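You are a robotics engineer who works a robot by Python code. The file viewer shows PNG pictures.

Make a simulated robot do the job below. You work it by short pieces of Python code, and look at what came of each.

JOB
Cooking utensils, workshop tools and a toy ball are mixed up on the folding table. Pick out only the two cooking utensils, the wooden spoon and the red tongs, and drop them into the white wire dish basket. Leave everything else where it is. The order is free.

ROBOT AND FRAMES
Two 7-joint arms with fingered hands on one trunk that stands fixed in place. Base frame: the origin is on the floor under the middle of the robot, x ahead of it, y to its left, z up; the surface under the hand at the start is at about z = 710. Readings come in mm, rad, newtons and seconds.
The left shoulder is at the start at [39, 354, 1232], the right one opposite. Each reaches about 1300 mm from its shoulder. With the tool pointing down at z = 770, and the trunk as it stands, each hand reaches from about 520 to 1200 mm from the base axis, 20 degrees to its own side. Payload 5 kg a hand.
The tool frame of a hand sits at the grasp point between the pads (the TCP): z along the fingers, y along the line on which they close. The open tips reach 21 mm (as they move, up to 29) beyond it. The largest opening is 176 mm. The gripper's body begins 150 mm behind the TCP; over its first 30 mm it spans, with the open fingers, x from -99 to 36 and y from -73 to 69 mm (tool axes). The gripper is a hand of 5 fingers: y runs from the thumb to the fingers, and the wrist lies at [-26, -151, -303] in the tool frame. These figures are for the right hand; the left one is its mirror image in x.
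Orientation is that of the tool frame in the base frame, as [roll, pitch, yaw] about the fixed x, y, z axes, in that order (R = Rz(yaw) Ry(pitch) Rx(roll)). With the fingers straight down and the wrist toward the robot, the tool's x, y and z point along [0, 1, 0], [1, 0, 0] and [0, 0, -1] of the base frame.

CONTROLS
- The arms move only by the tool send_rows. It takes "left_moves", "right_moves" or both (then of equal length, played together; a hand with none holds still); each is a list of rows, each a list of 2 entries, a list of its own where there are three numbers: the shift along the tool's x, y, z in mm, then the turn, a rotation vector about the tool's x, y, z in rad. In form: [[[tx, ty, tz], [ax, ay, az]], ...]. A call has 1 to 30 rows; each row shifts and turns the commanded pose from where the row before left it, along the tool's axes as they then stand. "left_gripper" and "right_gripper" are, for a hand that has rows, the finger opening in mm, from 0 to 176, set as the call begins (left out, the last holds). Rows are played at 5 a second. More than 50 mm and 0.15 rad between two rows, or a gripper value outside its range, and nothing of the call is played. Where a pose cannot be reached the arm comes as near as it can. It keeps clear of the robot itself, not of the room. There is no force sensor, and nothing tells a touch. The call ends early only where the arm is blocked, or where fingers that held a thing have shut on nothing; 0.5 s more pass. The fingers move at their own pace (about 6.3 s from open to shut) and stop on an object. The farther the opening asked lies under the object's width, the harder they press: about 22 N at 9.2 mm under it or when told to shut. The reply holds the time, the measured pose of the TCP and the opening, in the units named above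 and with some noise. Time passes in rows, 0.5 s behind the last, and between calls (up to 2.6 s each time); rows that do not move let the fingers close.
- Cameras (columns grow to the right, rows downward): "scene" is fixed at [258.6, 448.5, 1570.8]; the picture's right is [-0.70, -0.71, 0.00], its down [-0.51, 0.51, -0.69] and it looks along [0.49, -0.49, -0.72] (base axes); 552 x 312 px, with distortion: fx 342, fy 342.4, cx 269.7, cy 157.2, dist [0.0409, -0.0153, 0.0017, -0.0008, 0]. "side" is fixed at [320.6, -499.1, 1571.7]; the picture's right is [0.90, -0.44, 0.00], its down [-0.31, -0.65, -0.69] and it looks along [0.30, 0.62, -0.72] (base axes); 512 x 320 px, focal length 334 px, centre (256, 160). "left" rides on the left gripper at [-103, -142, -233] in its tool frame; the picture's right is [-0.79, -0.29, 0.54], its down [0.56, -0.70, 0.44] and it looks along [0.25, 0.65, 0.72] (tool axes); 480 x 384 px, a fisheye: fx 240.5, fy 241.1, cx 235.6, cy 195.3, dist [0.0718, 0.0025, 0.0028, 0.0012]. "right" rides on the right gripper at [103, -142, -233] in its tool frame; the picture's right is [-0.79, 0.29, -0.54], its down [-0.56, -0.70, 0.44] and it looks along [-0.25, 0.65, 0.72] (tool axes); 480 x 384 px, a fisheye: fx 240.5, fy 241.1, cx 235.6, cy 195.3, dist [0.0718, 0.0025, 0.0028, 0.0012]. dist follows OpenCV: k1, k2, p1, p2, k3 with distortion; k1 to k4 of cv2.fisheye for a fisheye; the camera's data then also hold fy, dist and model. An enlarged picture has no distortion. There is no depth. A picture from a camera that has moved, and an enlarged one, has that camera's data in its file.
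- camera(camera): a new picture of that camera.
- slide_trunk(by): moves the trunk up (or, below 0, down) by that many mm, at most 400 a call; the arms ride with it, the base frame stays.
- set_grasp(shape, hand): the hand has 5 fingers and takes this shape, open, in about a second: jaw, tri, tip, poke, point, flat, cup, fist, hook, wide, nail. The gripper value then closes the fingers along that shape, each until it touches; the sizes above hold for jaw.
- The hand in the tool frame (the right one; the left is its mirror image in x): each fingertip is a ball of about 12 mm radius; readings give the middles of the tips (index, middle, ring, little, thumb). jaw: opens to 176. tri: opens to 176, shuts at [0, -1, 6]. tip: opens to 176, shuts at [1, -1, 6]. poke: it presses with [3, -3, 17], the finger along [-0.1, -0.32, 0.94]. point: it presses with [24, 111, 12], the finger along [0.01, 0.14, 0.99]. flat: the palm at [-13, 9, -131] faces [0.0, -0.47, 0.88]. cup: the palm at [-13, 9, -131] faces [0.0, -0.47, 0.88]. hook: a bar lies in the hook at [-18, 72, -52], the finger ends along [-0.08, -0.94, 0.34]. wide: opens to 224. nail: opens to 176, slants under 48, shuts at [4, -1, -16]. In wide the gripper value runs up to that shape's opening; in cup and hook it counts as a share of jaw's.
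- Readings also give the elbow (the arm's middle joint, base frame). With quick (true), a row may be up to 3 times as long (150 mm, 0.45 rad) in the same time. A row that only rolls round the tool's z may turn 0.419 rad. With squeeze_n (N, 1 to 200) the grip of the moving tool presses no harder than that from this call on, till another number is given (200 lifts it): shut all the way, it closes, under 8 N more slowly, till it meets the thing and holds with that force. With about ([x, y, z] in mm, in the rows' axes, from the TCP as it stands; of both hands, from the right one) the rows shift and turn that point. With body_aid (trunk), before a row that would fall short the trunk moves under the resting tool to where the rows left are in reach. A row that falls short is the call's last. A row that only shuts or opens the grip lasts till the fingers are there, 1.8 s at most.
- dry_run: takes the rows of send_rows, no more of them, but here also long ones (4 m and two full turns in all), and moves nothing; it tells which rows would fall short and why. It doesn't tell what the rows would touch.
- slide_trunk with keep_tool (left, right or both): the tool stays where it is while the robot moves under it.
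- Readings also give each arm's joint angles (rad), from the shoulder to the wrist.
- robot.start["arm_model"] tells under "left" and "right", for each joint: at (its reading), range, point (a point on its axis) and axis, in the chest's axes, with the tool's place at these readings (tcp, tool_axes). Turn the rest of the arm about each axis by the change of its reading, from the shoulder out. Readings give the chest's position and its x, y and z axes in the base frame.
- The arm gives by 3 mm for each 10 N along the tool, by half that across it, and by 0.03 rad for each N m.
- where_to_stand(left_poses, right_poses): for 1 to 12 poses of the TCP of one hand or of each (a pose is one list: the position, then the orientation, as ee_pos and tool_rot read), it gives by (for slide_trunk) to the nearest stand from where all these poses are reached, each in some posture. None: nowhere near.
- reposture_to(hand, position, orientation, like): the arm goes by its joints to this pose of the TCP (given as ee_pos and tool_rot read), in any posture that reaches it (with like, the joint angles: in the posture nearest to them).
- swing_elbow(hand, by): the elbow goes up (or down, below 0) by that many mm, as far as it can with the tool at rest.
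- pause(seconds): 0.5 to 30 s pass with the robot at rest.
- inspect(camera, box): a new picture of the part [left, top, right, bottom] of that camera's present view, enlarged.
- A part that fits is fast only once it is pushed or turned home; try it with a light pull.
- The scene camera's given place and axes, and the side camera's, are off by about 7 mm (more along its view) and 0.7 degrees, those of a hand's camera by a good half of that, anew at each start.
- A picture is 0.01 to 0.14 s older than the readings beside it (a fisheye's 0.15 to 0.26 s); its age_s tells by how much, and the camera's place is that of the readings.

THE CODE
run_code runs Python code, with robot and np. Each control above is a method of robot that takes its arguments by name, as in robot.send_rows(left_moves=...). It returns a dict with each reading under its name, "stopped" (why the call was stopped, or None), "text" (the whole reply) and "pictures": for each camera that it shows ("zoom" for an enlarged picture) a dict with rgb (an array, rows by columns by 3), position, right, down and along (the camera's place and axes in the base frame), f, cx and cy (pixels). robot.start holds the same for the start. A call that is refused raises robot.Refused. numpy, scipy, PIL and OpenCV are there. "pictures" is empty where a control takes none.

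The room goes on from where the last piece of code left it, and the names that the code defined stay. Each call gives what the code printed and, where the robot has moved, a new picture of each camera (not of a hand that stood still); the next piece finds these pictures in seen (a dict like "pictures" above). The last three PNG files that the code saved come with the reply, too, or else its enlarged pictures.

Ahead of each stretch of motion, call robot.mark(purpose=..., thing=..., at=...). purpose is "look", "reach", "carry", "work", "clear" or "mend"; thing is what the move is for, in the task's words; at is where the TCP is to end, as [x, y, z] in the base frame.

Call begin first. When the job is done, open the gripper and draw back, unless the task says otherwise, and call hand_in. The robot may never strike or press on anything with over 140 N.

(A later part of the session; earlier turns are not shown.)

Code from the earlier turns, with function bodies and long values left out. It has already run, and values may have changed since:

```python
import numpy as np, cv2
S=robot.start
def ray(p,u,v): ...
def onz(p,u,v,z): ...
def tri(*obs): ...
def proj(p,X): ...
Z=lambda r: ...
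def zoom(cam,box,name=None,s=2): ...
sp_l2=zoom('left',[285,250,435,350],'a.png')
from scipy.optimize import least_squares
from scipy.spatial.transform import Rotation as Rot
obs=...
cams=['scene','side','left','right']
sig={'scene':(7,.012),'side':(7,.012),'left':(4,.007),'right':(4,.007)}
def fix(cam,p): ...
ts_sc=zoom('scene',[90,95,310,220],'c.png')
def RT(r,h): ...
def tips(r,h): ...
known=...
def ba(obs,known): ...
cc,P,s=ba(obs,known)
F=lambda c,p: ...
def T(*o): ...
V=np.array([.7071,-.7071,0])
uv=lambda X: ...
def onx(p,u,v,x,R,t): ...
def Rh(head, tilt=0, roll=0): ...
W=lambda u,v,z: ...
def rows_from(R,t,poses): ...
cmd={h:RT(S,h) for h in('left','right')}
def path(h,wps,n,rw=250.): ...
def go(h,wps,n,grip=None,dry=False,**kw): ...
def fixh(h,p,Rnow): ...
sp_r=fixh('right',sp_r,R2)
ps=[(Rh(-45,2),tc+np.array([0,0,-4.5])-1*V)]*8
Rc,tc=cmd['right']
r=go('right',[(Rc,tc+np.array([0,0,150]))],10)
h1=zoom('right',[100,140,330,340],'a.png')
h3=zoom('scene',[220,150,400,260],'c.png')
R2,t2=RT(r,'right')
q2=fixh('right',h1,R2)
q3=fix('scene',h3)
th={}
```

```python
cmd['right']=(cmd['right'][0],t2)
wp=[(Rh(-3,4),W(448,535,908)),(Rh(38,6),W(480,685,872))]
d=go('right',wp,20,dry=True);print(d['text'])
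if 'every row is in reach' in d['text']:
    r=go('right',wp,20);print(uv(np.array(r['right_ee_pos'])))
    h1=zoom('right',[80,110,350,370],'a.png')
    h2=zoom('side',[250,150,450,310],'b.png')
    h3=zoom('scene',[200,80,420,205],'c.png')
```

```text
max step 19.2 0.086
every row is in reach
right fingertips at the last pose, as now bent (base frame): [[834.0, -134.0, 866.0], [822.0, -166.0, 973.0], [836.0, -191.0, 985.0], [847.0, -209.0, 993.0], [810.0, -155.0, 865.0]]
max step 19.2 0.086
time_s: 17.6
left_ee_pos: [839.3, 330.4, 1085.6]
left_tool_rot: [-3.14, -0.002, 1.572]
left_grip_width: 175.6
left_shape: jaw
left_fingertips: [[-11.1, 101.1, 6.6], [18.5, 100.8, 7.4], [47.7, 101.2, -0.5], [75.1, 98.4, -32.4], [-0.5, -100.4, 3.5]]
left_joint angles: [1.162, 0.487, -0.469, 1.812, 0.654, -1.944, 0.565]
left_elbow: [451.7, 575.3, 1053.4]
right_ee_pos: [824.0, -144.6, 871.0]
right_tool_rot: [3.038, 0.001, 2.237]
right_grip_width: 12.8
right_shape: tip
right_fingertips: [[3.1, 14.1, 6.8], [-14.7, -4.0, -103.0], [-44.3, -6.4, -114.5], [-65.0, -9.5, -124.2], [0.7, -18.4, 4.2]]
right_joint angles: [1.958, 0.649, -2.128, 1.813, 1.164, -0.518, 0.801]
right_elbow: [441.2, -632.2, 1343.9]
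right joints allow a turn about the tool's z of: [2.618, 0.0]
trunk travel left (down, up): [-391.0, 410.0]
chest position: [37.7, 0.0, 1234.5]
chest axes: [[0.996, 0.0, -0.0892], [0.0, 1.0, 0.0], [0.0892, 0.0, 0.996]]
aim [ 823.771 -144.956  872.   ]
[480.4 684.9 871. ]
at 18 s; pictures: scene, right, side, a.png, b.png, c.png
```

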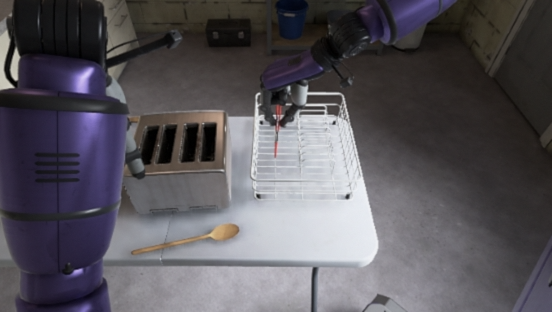

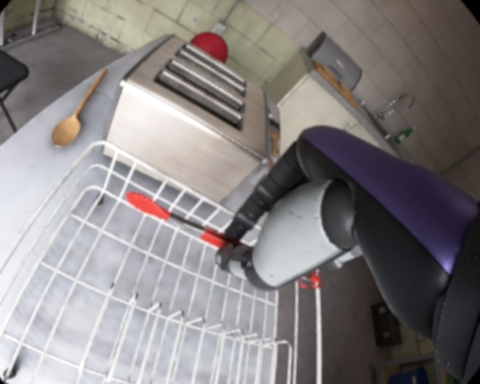

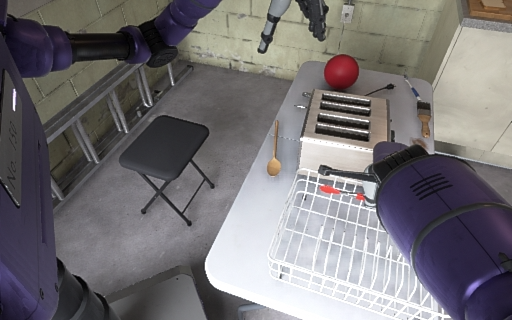

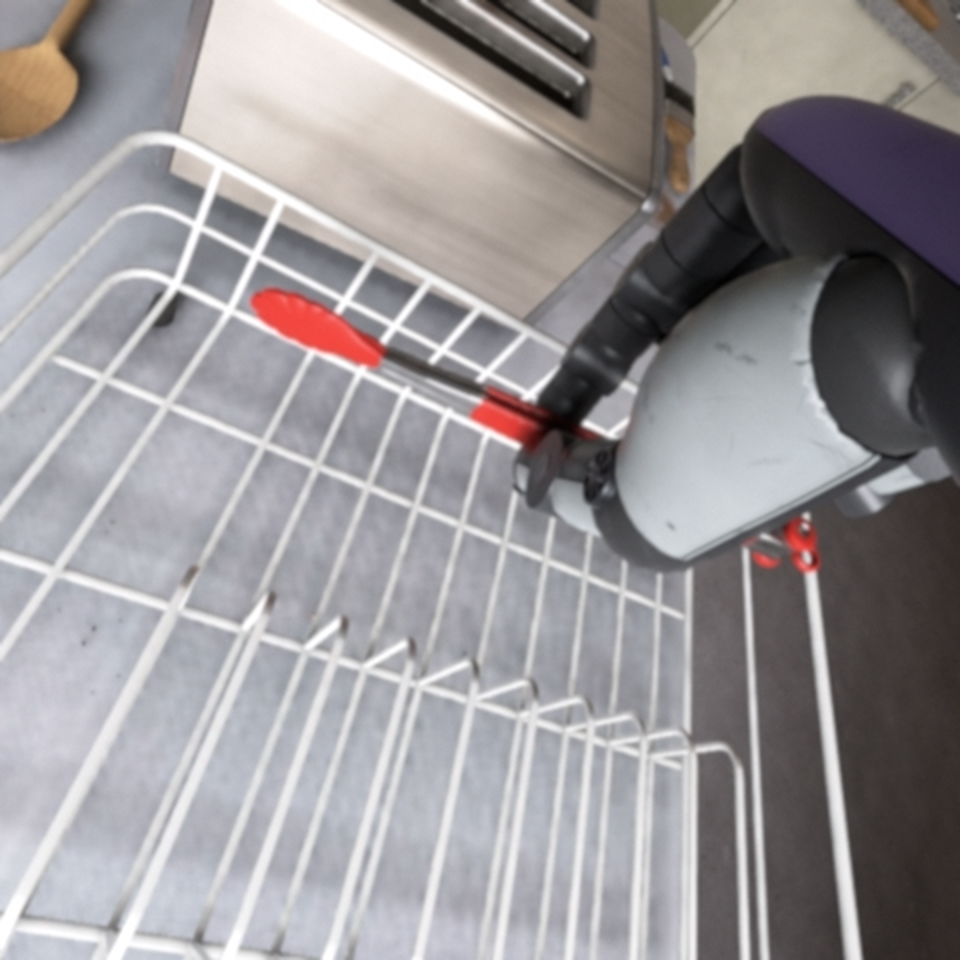

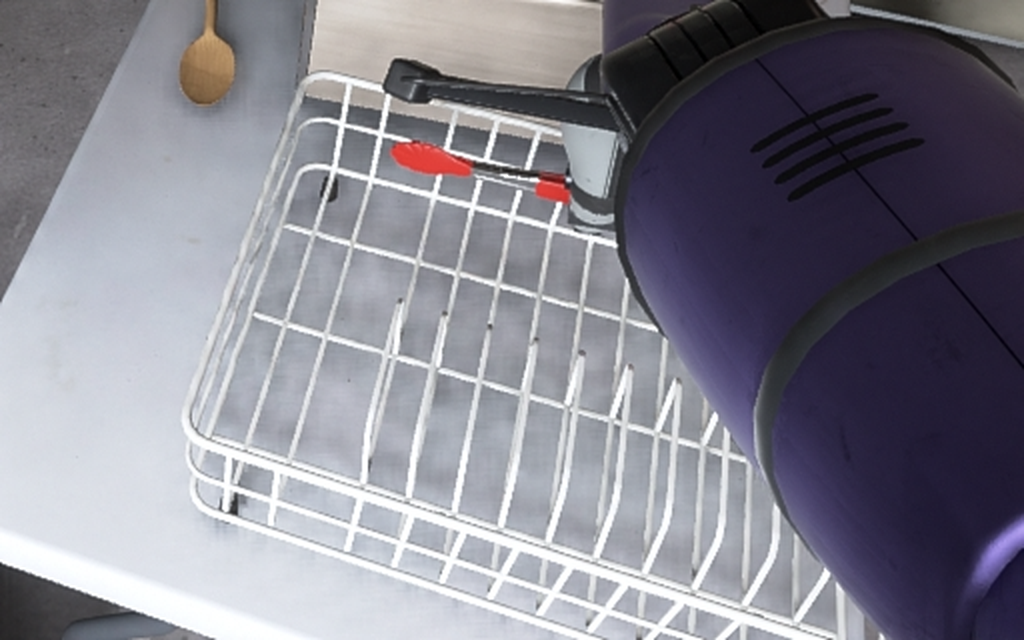

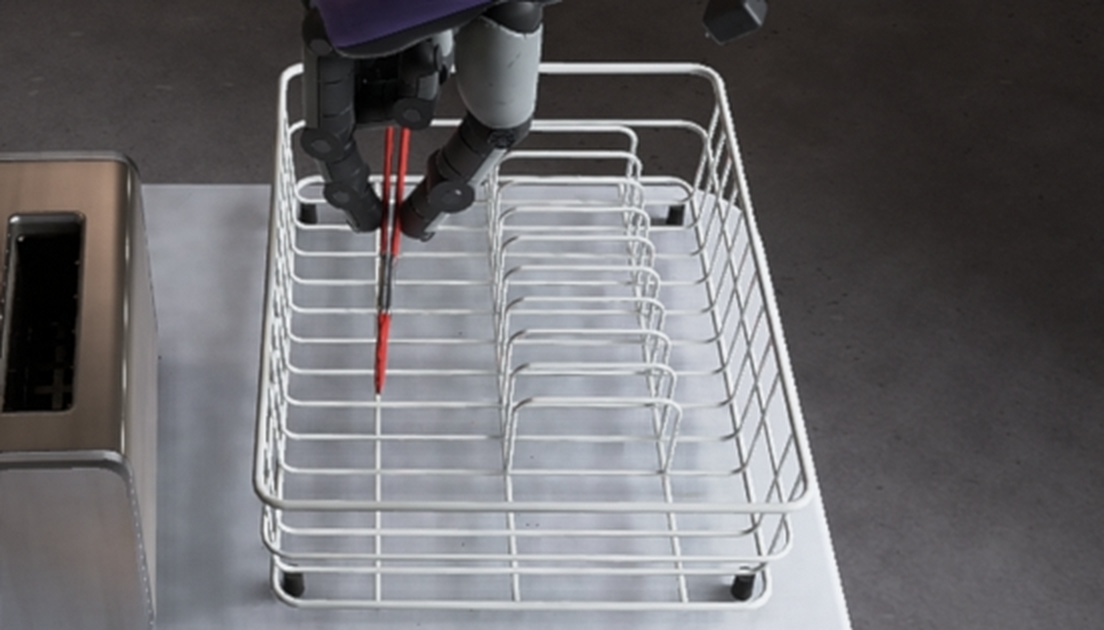

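```python
def onv(p,a,b,v):
    o,d=ray(p,a,b);return o+d*(v-o@V)/(d@V)
q3=fix('scene',h3)
for n,a in dict(pip=(302,140),mcp=(303,40),ip=(474,200),tm=(531,127),tb=(543,50),itip=(364,214),ttip=(419,219)).items(): print(n,uv(onv(q3,*a,678)))
print([uv(x) for x in tips(r,'right')])
R2,t2=RT(r,'right');q2=fixh('right',h1,R2)
print(uv(tri((q3,379,394),(fix('side',h2),391,153),(q2,251,302))[0]))
for a in [(192,570),(270,597),(343,620),(411,642),(475,662),(533,682),(590,700),(688,735)]: print('hoop',uv(onz(q2,*a,803)))
for a in [(220,164),(377,252),(525,333)]: print('rim',uv(onz(q2,*a,833)))
for a in [(260,440),(271,250),(281,100)]: print('rim',uv(onz(q3,*a,833)))
print('far',uv(onz(q2,689,650,733)),uv(onz(q2,822,700,833)))
```

```text
pip [535.4 678.  934.4]
mcp [ 533.2  678.  1006. ]
ip [430.  678.  888.2]
tm [398.8 678.  944.6]
tb [396.  678.  999.6]
itip [498.1 678.  876.6]
ttip [463.6 678.  872.6]
[array([495.4, 683.6, 865.7]), array([464.1, 697.7, 973. ]), array([457.1, 726.6, 984.3]), array([450.6, 746.7, 993.6]), array([462.7, 682.1, 864.9])]
[487.8 549.3 847.3]
hoop [400.4 578.1 803. ]
hoop [400.1 607.8 803. ]
hoop [400.6 637.6 803. ]
hoop [400.8 667.6 803. ]
hoop [401.3 698.  803. ]
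hoop [401.1 727.9 803. ]
hoop [401.6 759.2 803. ]
hoop [400.7 818.9 803. ]
rim [554.9 504.2 833. ]
rim [553.6 583.8 833. ]
rim [553.5 672.  833. ]
rim [558.1 526.9 833. ]
rim [558.3 693.1 833. ]
rim [557.6 853.8 833. ]
far [467. 882. 733.] [428.2 883.9 833. ]
at 18 s; pictures: none, as the robot has not moved
```

```python
r=go('right',[(Rh(39,6),W(480,685,781))],7)
robot.mark(purpose='clear',thing='red tongs',at=[620,-560,1030])
r=robot.send_rows(right_moves=[[[0,0,0],[0,0,0]]],right_gripper=54);print(r['text'])
h1=zoom('right',[80,110,350,370],'a.png')
h2=zoom('side',[250,150,450,310],'b.png')
h3=zoom('scene',[200,80,420,205],'c.png')
```

```text
max step 22.8 0.004
time_s: 19.5
left_ee_pos: [839.1, 330.4, 1085.8]
left_tool_rot: [-3.14, -0.002, 1.572]
left_grip_width: 175.6
left_shape: jaw
left_fingertips: [[-11.1, 101.1, 6.6], [18.5, 100.8, 7.4], [47.7, 101.2, -0.5], [75.1, 98.4, -32.4], [-0.5, -100.4, 3.5]]
left_joint angles: [1.164, 0.487, -0.469, 1.812, 0.656, -1.946, 0.565]
left_elbow: [451.7, 575.3, 1053.4]
right_ee_pos: [824.6, -144.9, 781.5]
right_tool_rot: [3.04, -0.001, 2.252]
right_grip_width: 12.8
right_shape: tip
right_fingertips: [[3.1, 14.1, 6.8], [-14.7, -4.0, -103.0], [-44.3, -6.4, -114.5], [-65.0, -9.5, -124.2], [2.0, -18.1, 3.9]]
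right_joint angles: [1.806, 0.637, -2.114, 1.761, 0.993, -0.473, 0.862]
right_elbow: [459.4, -624.7, 1281.2]
right joints allow a turn about the tool's z of: [2.793, -0.175]
trunk travel left (down, up): [-391.0, 410.0]
chest position: [37.9, 1.1, 1232.5]
chest axes: [[0.996, 0.0, -0.0896], [0.0, 1.0, 0.0], [0.0896, 0.0, 0.996]]
aim [ 823.771 -144.956  781.   ]
time_s: 21.5
left_ee_pos: [839.2, 330.4, 1085.7]
left_tool_rot: [-3.14, -0.002, 1.572]
left_grip_width: 175.6
left_shape: jaw
left_fingertips: [[-11.1, 101.1, 6.6], [18.5, 100.8, 7.4], [47.7, 101.2, -0.5], [75.1, 98.4, -32.4], [-0.5, -100.4, 3.5]]
left_joint angles: [1.164, 0.487, -0.469, 1.812, 0.656, -1.946, 0.565]
left_elbow: [451.7, 575.3, 1053.4]
right_ee_pos: [824.2, -143.8, 780.6]
right_tool_rot: [3.04, -0.001, 2.252]
right_grip_width: 52.1
right_shape: tip
right_fingertips: [[-0.3, 39.7, 7.1], [-15.3, -7.3, -84.3], [-43.9, -11.4, -97.7], [-63.5, -14.8, -109.1], [0.3, -41.2, 5.0]]
right_joint angles: [1.806, 0.637, -2.114, 1.759, 0.993, -0.473, 0.862]
right_elbow: [459.4, -624.7, 1281.2]
right joints allow a turn about the tool's z of: [2.793, -0.175]
trunk travel left (down, up): [-391.0, 410.0]
chest position: [38.0, 1.1, 1232.4]
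chest axes: [[0.996, 0.0, -0.0897], [0.0, 1.0, 0.0], [0.0897, 0.0, 0.996]]
at 22 s; pictures: scene, right, side, a.png, b.png, c.png
```

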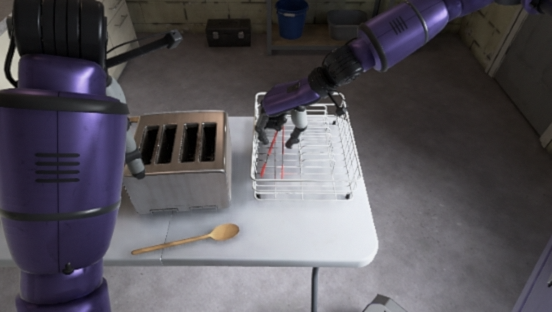

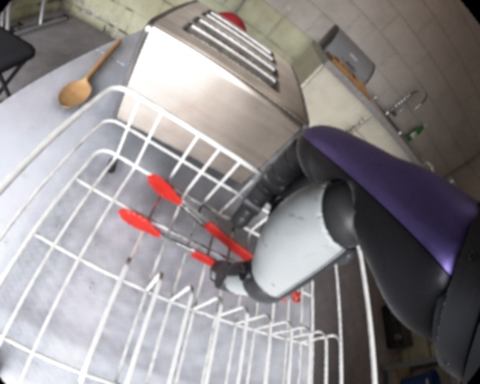

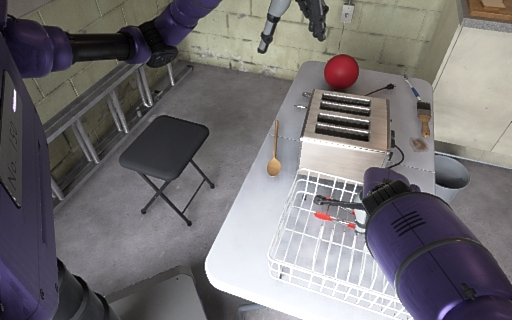

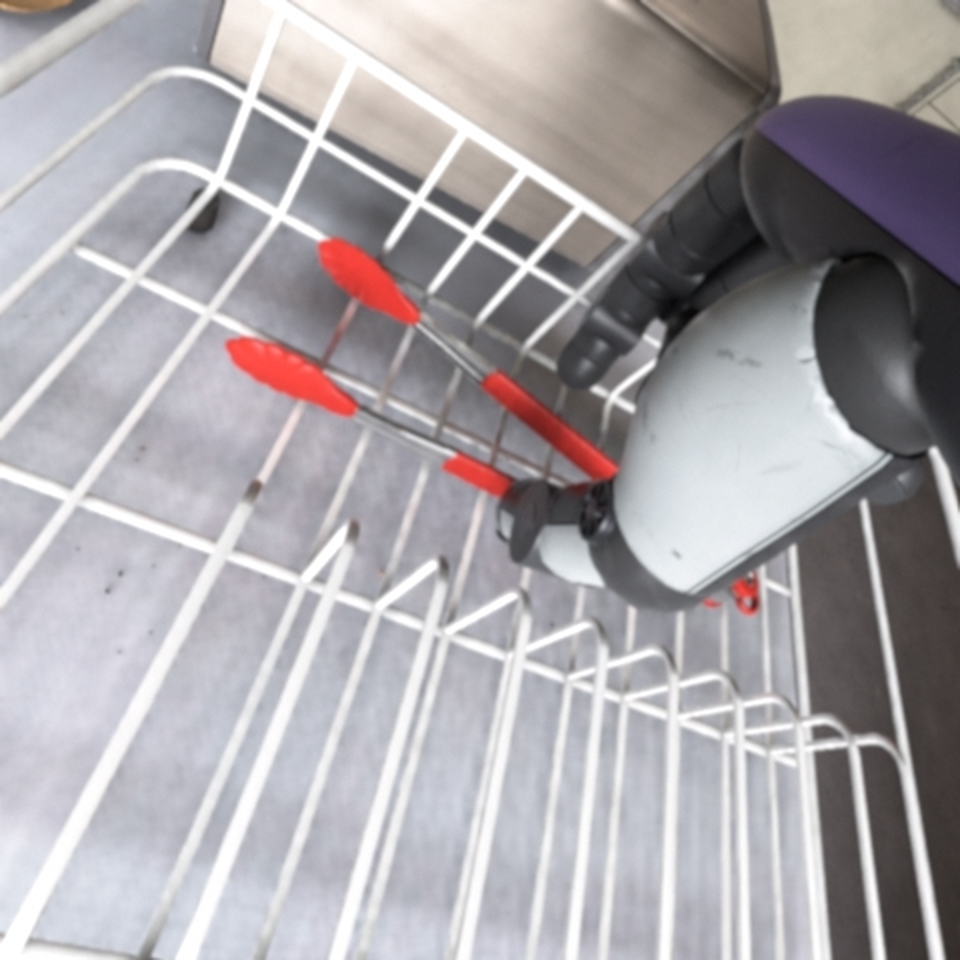

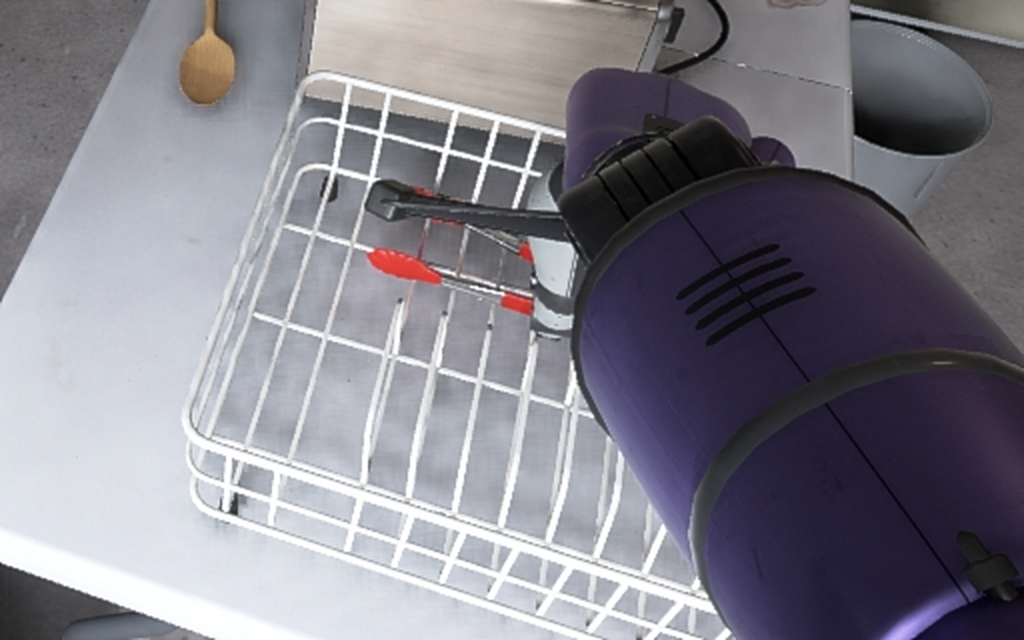

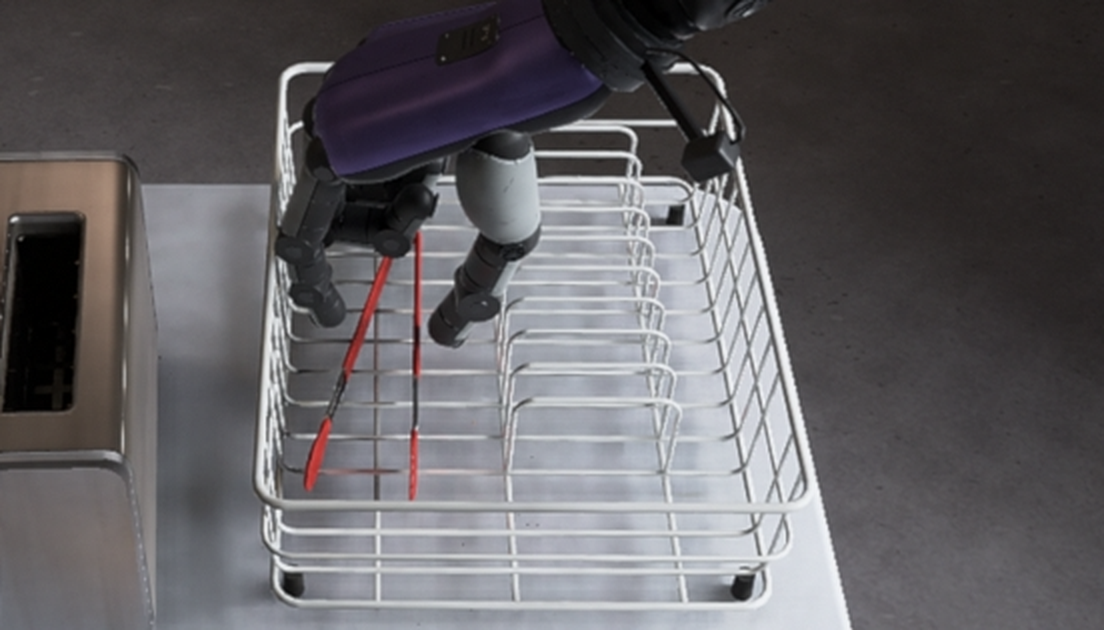

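```python
robot.mark(purpose='clear',thing='red tongs',at=[720,-570,1020])
wp=[(Rh(39,6),W(479,685,880)),(Rh(32,4),W(380,740,970)),(Rh(15),[720,-570,1020])]
d=go('right',wp,17,dry=True);print(d['text'])
assert 'every row is in reach' in d['text']
r=go('right',wp,17)
dsp=P['sp_end']-P['sp_neck'];dsp[2]=0;dsp/=np.linalg.norm(dsp)
G=P['sp_neck']+42*dsp;print(G,dsp)
robot.mark(purpose='reach',thing='wooden spoon',at=[755,253,712])
r=robot.set_grasp(shape='nail',hand='left');print(r['left_fingertips'])
cmd['left']=RT(r,'left')
wp=[(Rh(-24),[738,275,950]),(Rh(-30.5),[747,258,775])]
d=go('left',wp,26,dry=True);print(d['text'])
assert 'every row is in reach' in d['text']
r=go('left',wp,26,grip=26);r_l=r
l1=zoom('left',[150,130,400,370],'a.png')
l2=zoom('side',[220,75,348,185],'b.png')
l3=zoom('scene',[110,160,290,270],'c.png')
```

```text
max step 46.6 0.047
every row is in reach
right fingertips at the last pose, as now bent (base frame): [[759.0, -559.0, 1013.0], [717.0, -586.0, 1104.0], [720.0, -615.0, 1118.0], [723.0, -635.0, 1129.0], [681.0, -580.0, 1015.0]]
max step 46.6 0.047
time_s: 25.9
left_ee_pos: [839.1, 330.4, 1085.8]
left_tool_rot: [-3.14, -0.002, 1.572]
left_grip_width: 175.6
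left_shape: jaw
left_fingertips: [[-11.1, 101.1, 6.6], [18.5, 100.8, 7.4], [47.7, 101.2, -0.5], [75.1, 98.4, -32.4], [-0.5, -100.4, 3.5]]
left_joint angles: [1.164, 0.485, -0.468, 1.81, 0.654, -1.948, 0.564]
left_elbow: [453.8, 571.9, 1049.8]
right_ee_pos: [720.3, -569.0, 1018.3]
right_tool_rot: [-3.141, 0.004, 1.832]
right_grip_width: 53.5
right_shape: tip
right_fingertips: [[-0.3, 39.7, 7.1], [-15.1, -7.2, -82.3], [-43.3, -10.7, -96.9], [-62.8, -14.2, -107.5], [0.3, -41.2, 5.0]]
right_joint angles: [2.299, 1.381, -2.093, 1.95, 1.513, -1.012, 0.335]
right_elbow: [148.4, -840.1, 1292.8]
right joints allow a turn about the tool's z of: [2.967, -2.967]
trunk travel left (down, up): [-391.0, 410.0]
chest position: [37.8, 1.0, 1232.2]
chest axes: [[0.996, 0.0001, -0.0896], [-0.0001, 1.0, 0.0], [0.0896, 0.0, 0.996]]
aim [ 720. -570. 1020.]
[755.629 252.559 724.814] [0.508 0.861 0.   ]
[[0.3, 93.4, 6.9], [15.6, -5.5, -79.5], [44.2, -12.8, -92.0], [63.6, -15.8, -99.1], [-0.5, -100.4, 3.5]]
max step 18.3 0.044
every row is in reach
left fingertips at the last pose, as now bent (base frame): [[827.0, 210.0, 768.0], [749.0, 274.0, 857.0], [757.0, 303.0, 870.0], [765.0, 320.0, 879.0], [660.0, 309.0, 771.0]]
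max step 18.3 0.044
time_s: 33.4
left_ee_pos: [746.5, 257.2, 775.3]
left_tool_rot: [3.139, -0.003, 1.034]
left_grip_width: 27.5
left_shape: nail
left_fingertips: [[-4.9, 25.6, -14.0], [14.9, -7.2, -81.5], [43.2, -13.1, -97.2], [63.4, -14.6, -108.0], [-3.2, -26.8, -16.5]]
left_joint angles: [0.728, 0.71, -0.684, 1.97, 0.805, -1.316, 0.293]
left_elbow: [300.2, 662.0, 936.1]
right_ee_pos: [720.5, -569.2, 1018.4]
right_tool_rot: [3.141, 0.004, 1.832]
right_grip_width: 53.5
right_shape: tip
right_fingertips: [[-0.3, 39.7, 7.1], [-15.1, -7.2, -82.3], [-43.3, -10.7, -96.9], [-62.8, -14.2, -107.5], [0.3, -41.2, 5.0]]
right_joint angles: [2.299, 1.379, -2.093, 1.948, 1.513, -1.012, 0.333]
right_elbow: [148.4, -840.1, 1292.8]
left joints allow a turn about the tool's z of: [3.316, -1.222]
trunk travel left (down, up): [-391.0, 410.0]
chest position: [37.6, 1.0, 1232.1]
chest axes: [[0.996, 0.0, -0.0895], [0.0, 1.0, 0.0], [0.0895, 0.0, 0.996]]
aim [747. 258. 775.]
at 33 s; pictures: scene, right, left, side, a.png, b.png, c.png
```

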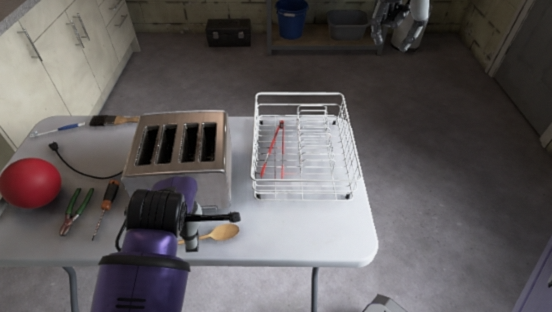

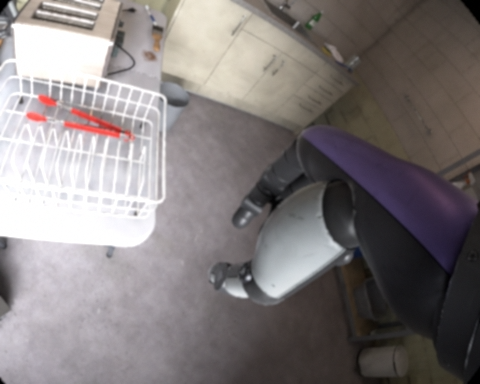

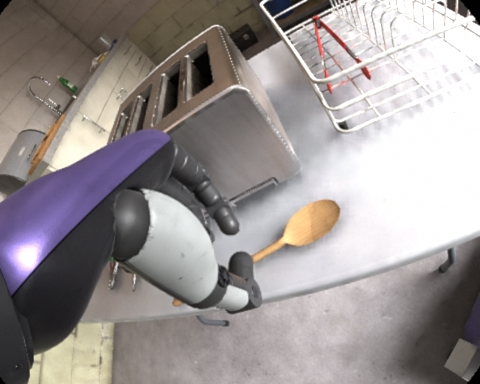

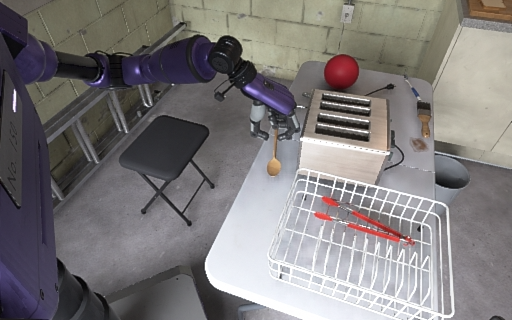

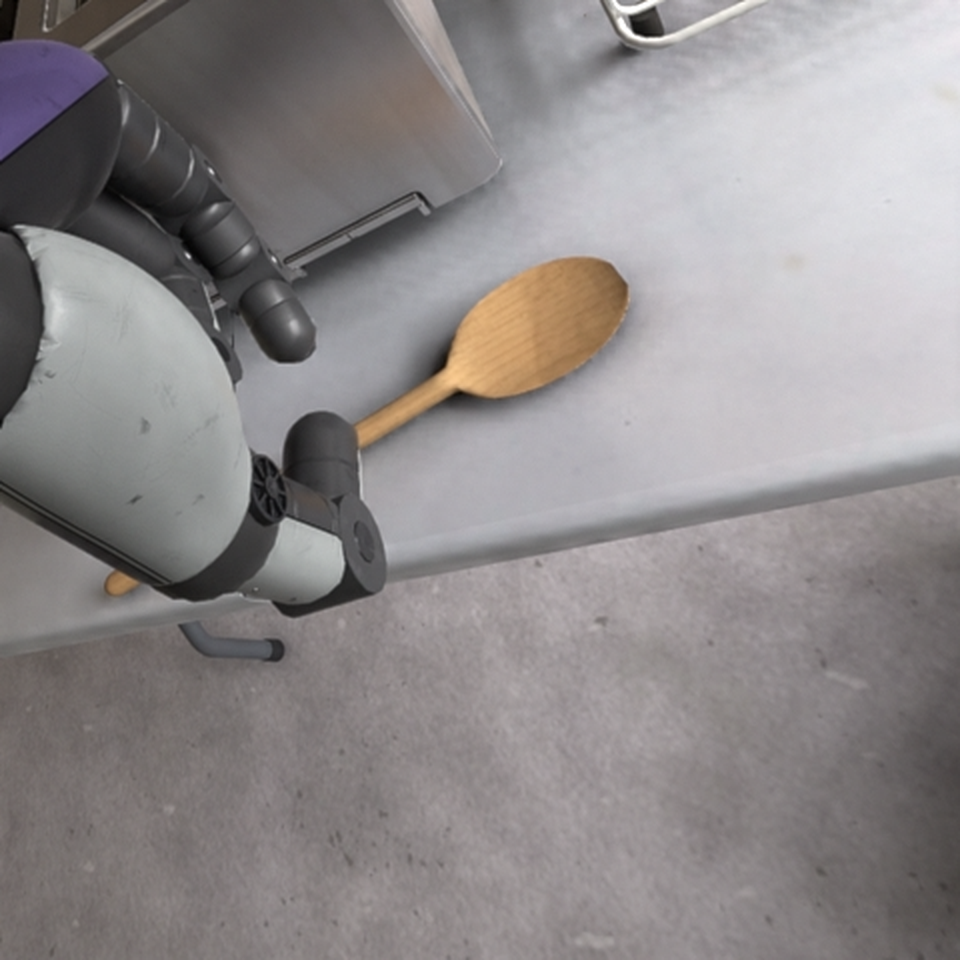

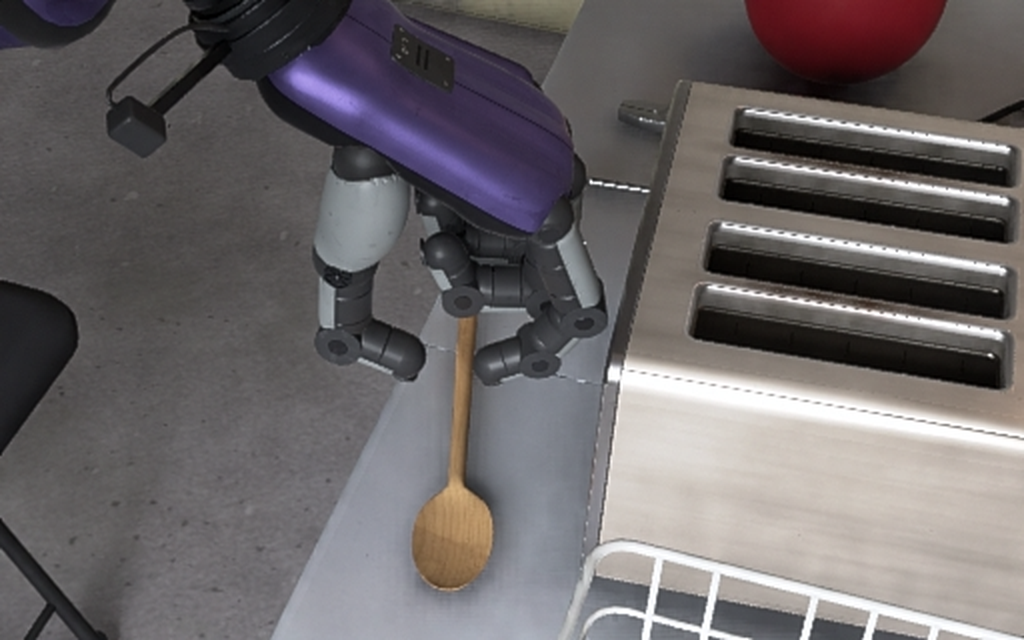

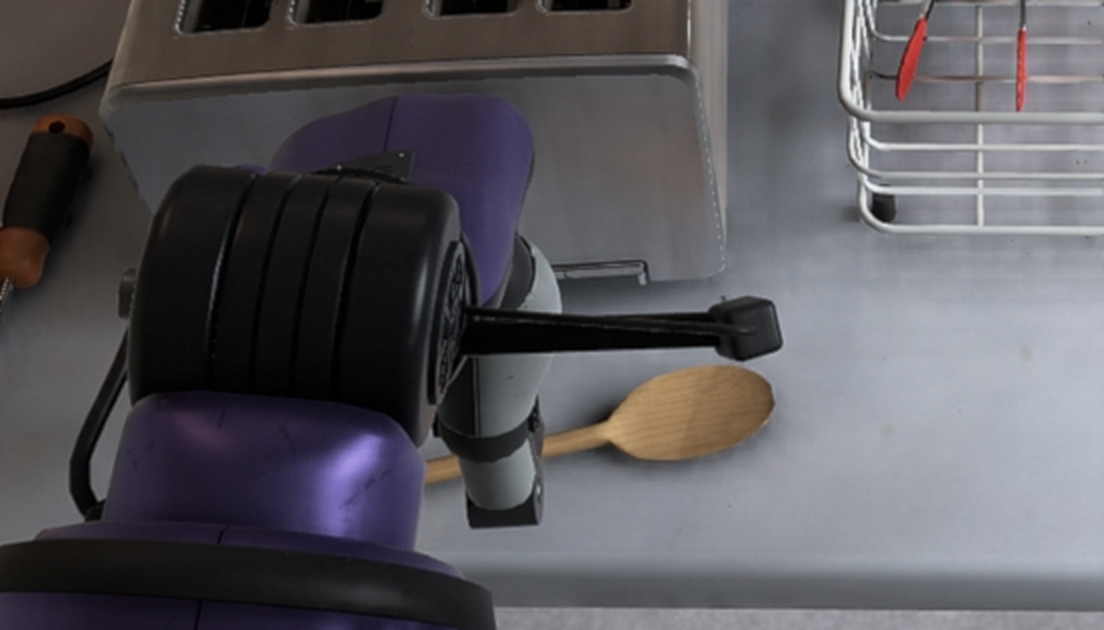

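```python
RL,tL=RT(r_l,'left')
l4=zoom('side',[240,105,326,159],'a.png')
l5=zoom('left',[195,185,305,295],'b.png')
q1=fixh('left',l1,RL);q2=fix('side',l2);q3=fix('scene',l3)
print('dot',tri((q1,627,423),(q3,726,505),(sp_r,552,784),(fix('left',sp_l2),698,605)))
print('dot',tri((q1,627,423),(sp_r,552,784)))
print('neck',tri((q1,449,379),(q3,610,434),(sp_r,410,513),(fix('left',sp_l2),518,442),(q2,457,484)))
print('end',tri((q1,105,588),*[(fix(x[0],x[1]),x[2],x[3]) for x in obs['sp_end']]))
print('tips',proj(q1,tips(r_l,'left')[[0,4]]),proj(q2,tips(r_l,'left')[[0,4]]))
print('pip',onx(q2,586,323,-24,RL,tL),onx(q2,607,323,-24,RL,tL),'dip',onx(q2,540,365,-19,RL,tL),'thumb ip',onx(q2,338,346,-15,RL,tL))
X=tri((q2,586,323),(q1,212,172));print(X,RL.T@(X[0]-tL))
# toaster front
print('tray',tri((q1,418,193),(q3,646,262),(sp_r,722,335)))
print('tray2',tri((fix('scene',ts_sc),497,566),(sp_r,416,135),(fix('left',sp_l2),373,215)))
for a in [(608,368),(640,240),(677,90)]: print('top edge',onz(q2,*a,890))
for a in [(583,545),(603,385)]: print('bottom edge',onz(q2,*a,725))
```

```text
dot (array([664.6, 198.7, 714.4]), [3.8, 2.8, 1.5, 2.3])
dot (array([656.8, 200.9, 727.8]), [0.3, 0.3])
neck (array([733.9, 217.9, 722.9]), [3.1, 1.4, 1.4, 2.0, 2.3])
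end (array([842.5, 401.1, 722.1]), [3.1, 1.5, 1.4, 0.6])
tips [[289.521 332.778]
 [321.597 447.745]] [[489.096 368.571]
 [401.571 358.511]]
pip [-24.  78. -70.] [-24.  90. -71.] dip [-19.  55. -32.] thumb ip [-15. -64. -34.]
(array([805.5, 202.8, 838.1]), [1.0, 1.0]) [-16.388  78.684 -62.646]
tray (array([782.2, 151.5, 750.2]), [2.4, 3.1, 2.1])
tray2 (array([836.8, 209.9, 747.6]), [1.0, 1.4, 0.6])
top edge [764.366 118.469 890.   ]
top edge [834.895 201.758 890.   ]
top edge [931.506 316.303 890.   ]
bottom edge [778.845 141.    725.   ]
bottom edge [860.724 255.405 725.   ]
at 33 s; pictures: a.png, b.png
```

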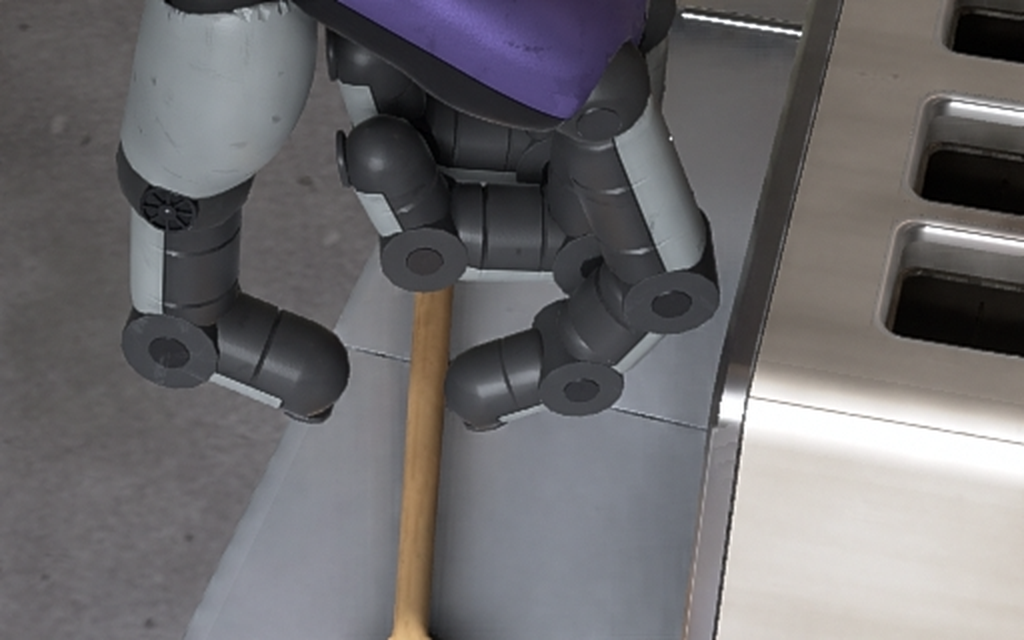

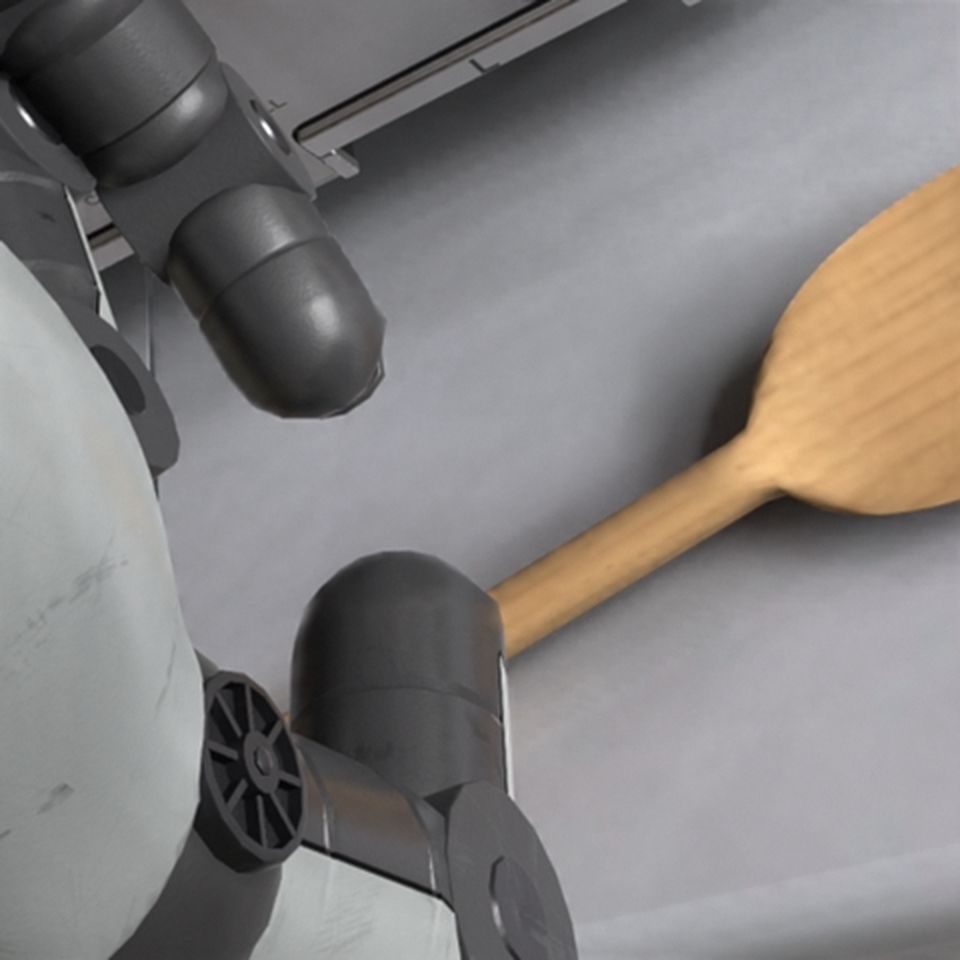

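```python
# extra views: own pose error + shared hand-eye error
import copy
TLn=tips(r_l,'left')
obs2={k:list(v) for k,v in obs.items()}
obs2['dot4']=[('left2',l1,627,423),('scene',l3,726,505),('right2',sp_r,552,784),('left',sp_l2,698,605)]
obs2['sp_neck']+=[('left2',l1,449,379),('right2',sp_r,410,513)]
obs2['sp_end']+=[('left2',l1,105,588)]
obs2['ts_tray_r']+=[('left2',l1,418,193),('right2',sp_r,722,335)]
obs2['ft_nl']+=[('left2',l1,650,27)]
obs2['tg_tipfar']+=[('right2',sp_r,853,845)]
known2=known+[('left2',l5,312,346,TLn[0]),('left2',l5,398,653,TLn[4]),('side',l4,488,382,TLn[0]),('side',l4,301,368,TLn[4])]
cams2=cams+['left2','right2']
D=RL@RT(S,'left')[0].T
names=list(obs2)
X0=np.array([tri(*[o[1:] for o in obs2[n]])[0] for n in names])
RR={n:[(cams2.index(o[0]),)+ray(*o[1:]) for o in obs2[n]] for n in names}
Kn=[(cams2.index(o[0]),)+ray(*o[1:4])+(o[4],) for o in known2]
def res(x):
    c=x[:36].reshape(6,6);X=x[36:].reshape(-1,3);r=[]
    Rs=[Rot.from_rotvec(c[i,3:]).as_matrix() for i in range(6)]
    for i,k in enumerate(cams): r+=list(c[i,:3]/sig[k][0]*1.5)+list(c[i,3:]/sig[k][1]*1.5)
    r+=list((c[4,:3]-D@c[2,:3])/1.)+list((c[4,3:]-D@c[2,3:])/.002)+list(c[5,:3]/3)+list(c[5,3:]/.005)
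    for j,n in enumerate(names):
        for i,o,d in RR[n]: r+=list(np.cross(X[j]-o-c[i,:3],Rs[i]@d)/(0.5 if n.startswith('dot') else 1.0))
    for i,o,d,Xk in Kn: r+=list(np.cross(Xk-o-c[i,:3],Rs[i]@d)/1.2)
    return np.array(r)
s2=least_squares(res,np.r_[np.zeros(36),X0.ravel()],loss='soft_l1',x_scale='jac')
P2=dict(zip(names,s2.x[36:].reshape(-1,3)));print(s2.cost,s2.x[:36].reshape(6,6))
for n in('sp_neck','sp_end','sp_tip','dot4','dot1','ts_tray_r'):print(n,P2[n])
```

```text
129.28786148596976 [[-11.78    7.239  10.766   0.001  -0.      0.007]
 [ -1.321  -2.544   3.142  -0.001   0.004   0.005]
 [  7.569   1.919   0.399   0.001   0.003   0.   ]
 [ -4.123   0.751   2.251   0.003   0.004   0.002]
 [  8.385  -2.623  -0.1     0.002   0.002   0.001]
 [ -0.273  -1.298   0.252  -0.003   0.002  -0.   ]]
sp_neck [733.464 217.649 721.768]
sp_end [842.308 402.136 720.252]
sp_tip [690.069 146.078 720.522]
dot4 [664.666 198.5   712.461]
dot1 [591.483 -49.374 713.184]
ts_tray_r [785.207 150.509 745.85 ]
at 33 s; pictures: none, as the robot has not moved
```

```python
robot.mark(purpose='reach',thing='wooden spoon',at=[763,270,712])
cmd['left']=(Rh(-30.5),tL)
r=go('left',[(Rh(-30.5,3.5),[760,269,742]),(Rh(-30.5,4),[763.3,269.6,712.5])],8)
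print(tips(r,'left')[[0,4]])
l4=zoom('side',[240,115,326,169],'a.png')
l5=zoom('left',[195,185,305,295],'b.png')
l3=zoom('scene',[150,210,250,268],'c.png')
```

```text
max step 13.1 0.021
time_s: 35.4
left_ee_pos: [764.7, 269.2, 712.9]
left_tool_rot: [3.071, -0.001, 1.033]
left_grip_width: 27.5
left_shape: nail
left_fingertips: [[-4.9, 25.6, -14.0], [14.9, -7.2, -81.5], [43.2, -13.1, -97.2], [63.4, -14.6, -108.0], [-3.2, -26.8, -16.5]]
left_joint angles: [0.625, 0.724, -0.677, 1.906, 0.754, -1.124, 0.23]
left_elbow: [266.5, 665.5, 912.4]
right_ee_pos: [720.6, -569.4, 1018.4]
right_tool_rot: [3.141, 0.004, 1.832]
right_grip_width: 53.5
right_shape: tip
right_fingertips: [[-0.3, 39.7, 7.1], [-15.1, -7.2, -82.3], [-43.3, -10.7, -96.9], [-62.8, -14.2, -107.5], [0.3, -41.2, 5.0]]
right_joint angles: [2.299, 1.379, -2.093, 1.948, 1.513, -1.012, 0.335]
right_elbow: [148.4, -840.1, 1292.8]
left joints allow a turn about the tool's z of: [3.316, -2.094]
trunk travel left (down, up): [-391.0, 410.0]
chest position: [37.7, 0.8, 1232.1]
chest axes: [[0.996, 0.0, -0.0896], [0.0, 1.0, 0.0002], [0.0896, -0.0002, 0.996]]
aim [763.3 269.6 712.5]
[[783.265 252.403 728.666]
 [739.094 280.729 727.465]]
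at 35 s; pictures: scene, left, side, a.png, b.png, c.png
```

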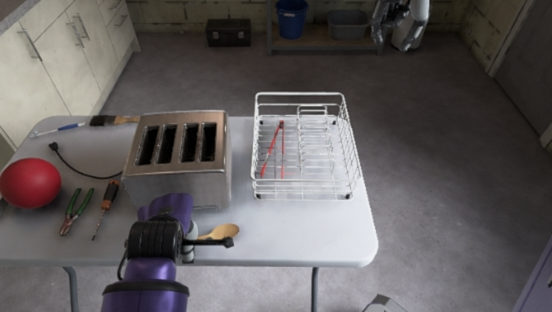

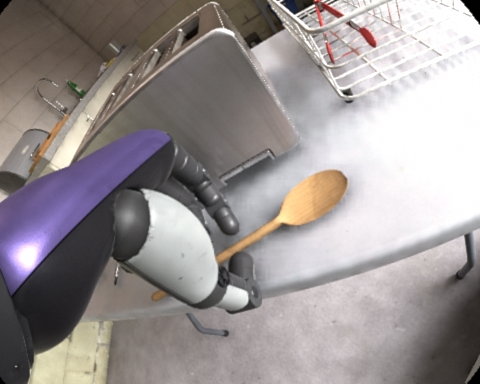

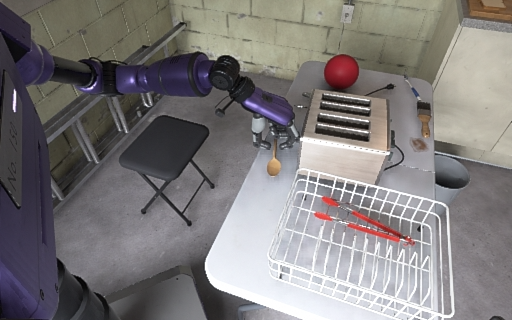

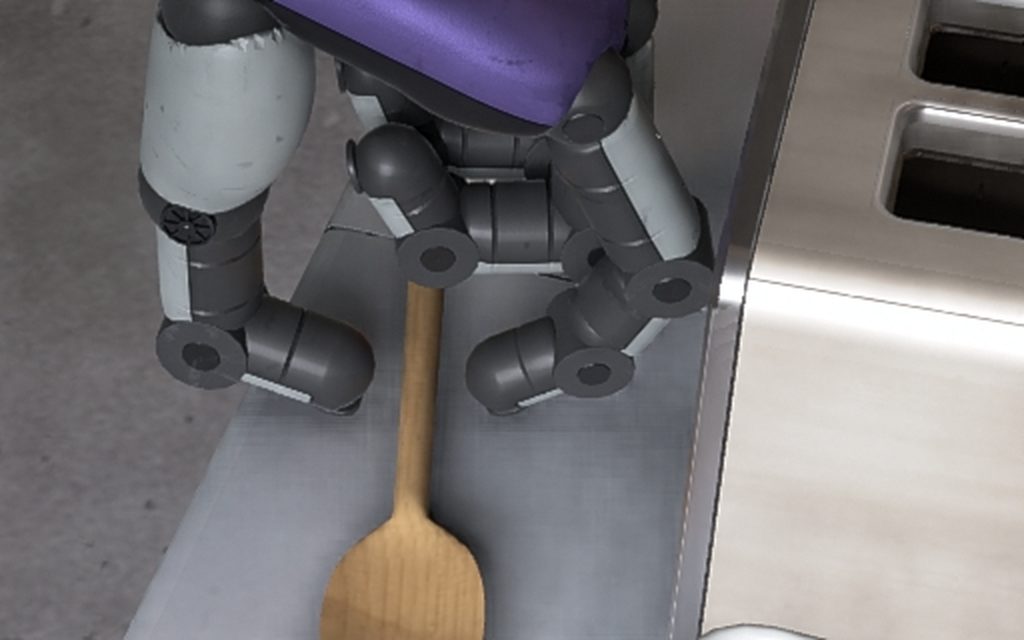

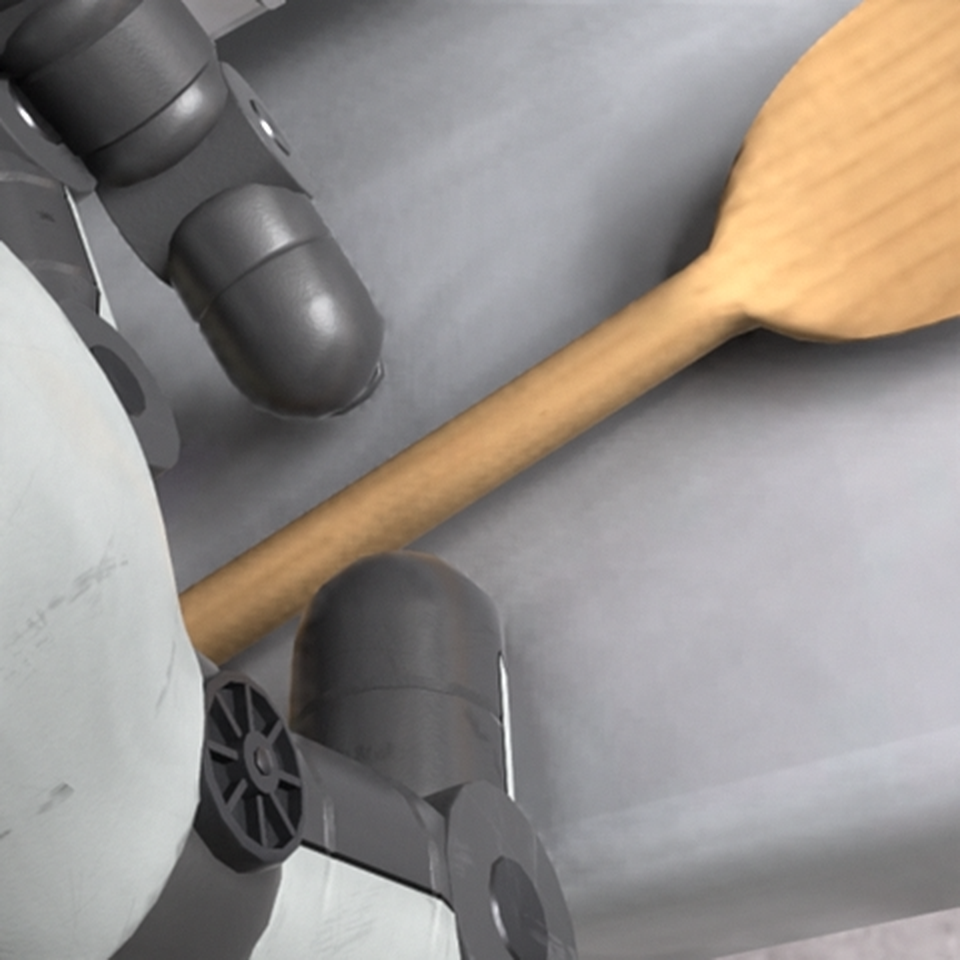

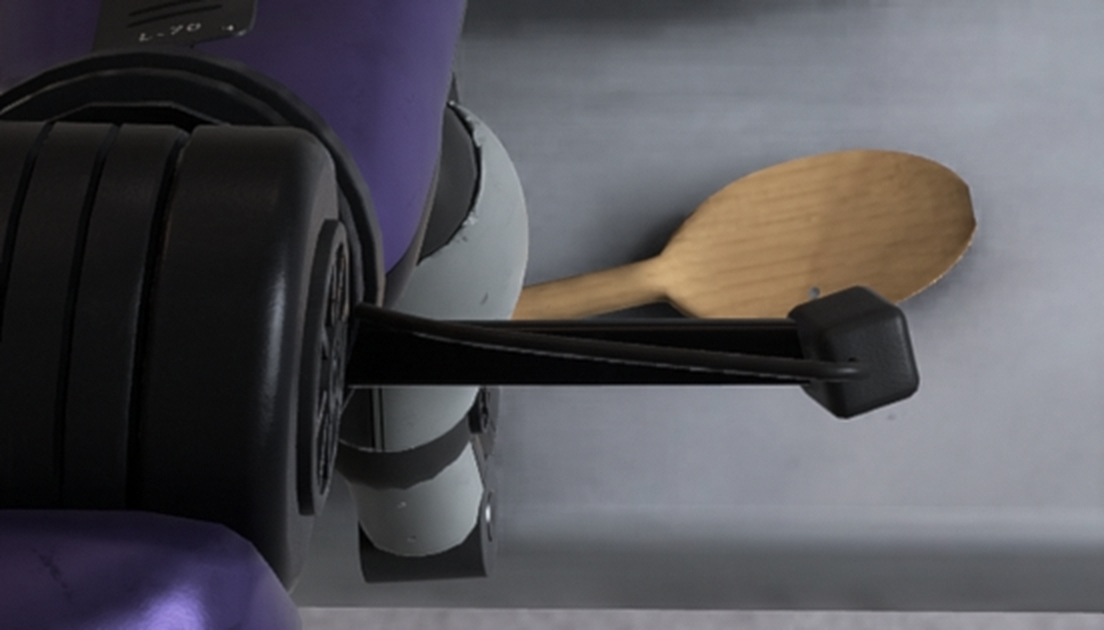

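```python
Rc,tc=cmd['left']
ps=[(Rh(-30.5,3.5),tc+np.array([-.8,.5,-3.0]))]
r=robot.send_rows(left_moves=rows_from(Rc,tc,ps));cmd['left']=ps[-1]
print(r['left_ee_pos'],r['left_tool_rot'],r['left_fingertips'])
r=robot.send_rows(left_moves=[[[0,0,0],[0,0,0]]],left_gripper=0,squeeze_n=9)
print(r['stopped'],r['left_ee_pos'],r['left_tool_rot'],r['left_grip_width'],r['left_fingertips'])
l4=zoom('side',[240,115,326,169],'a.png')
l5=zoom('left',[195,185,305,295],'b.png')
```

```text
[761.5, 270.9, 710.1] [3.081, -0.001, 1.036] [[-4.9, 25.6, -14.0], [14.9, -7.2, -81.5], [43.2, -13.1, -97.2], [63.4, -14.6, -108.0], [-3.0, -27.7, -16.0]]
None [761.6, 270.9, 710.5] [3.081, -0.001, 1.036] 2.6 [[-6.2, 11.4, -14.2], [15.4, -6.4, -91.2], [42.3, -12.2, -103.8], [64.5, -12.7, -114.5], [-2.4, -19.1, -17.0]]
at 38 s; pictures: scene, left, side, a.png, b.png
```

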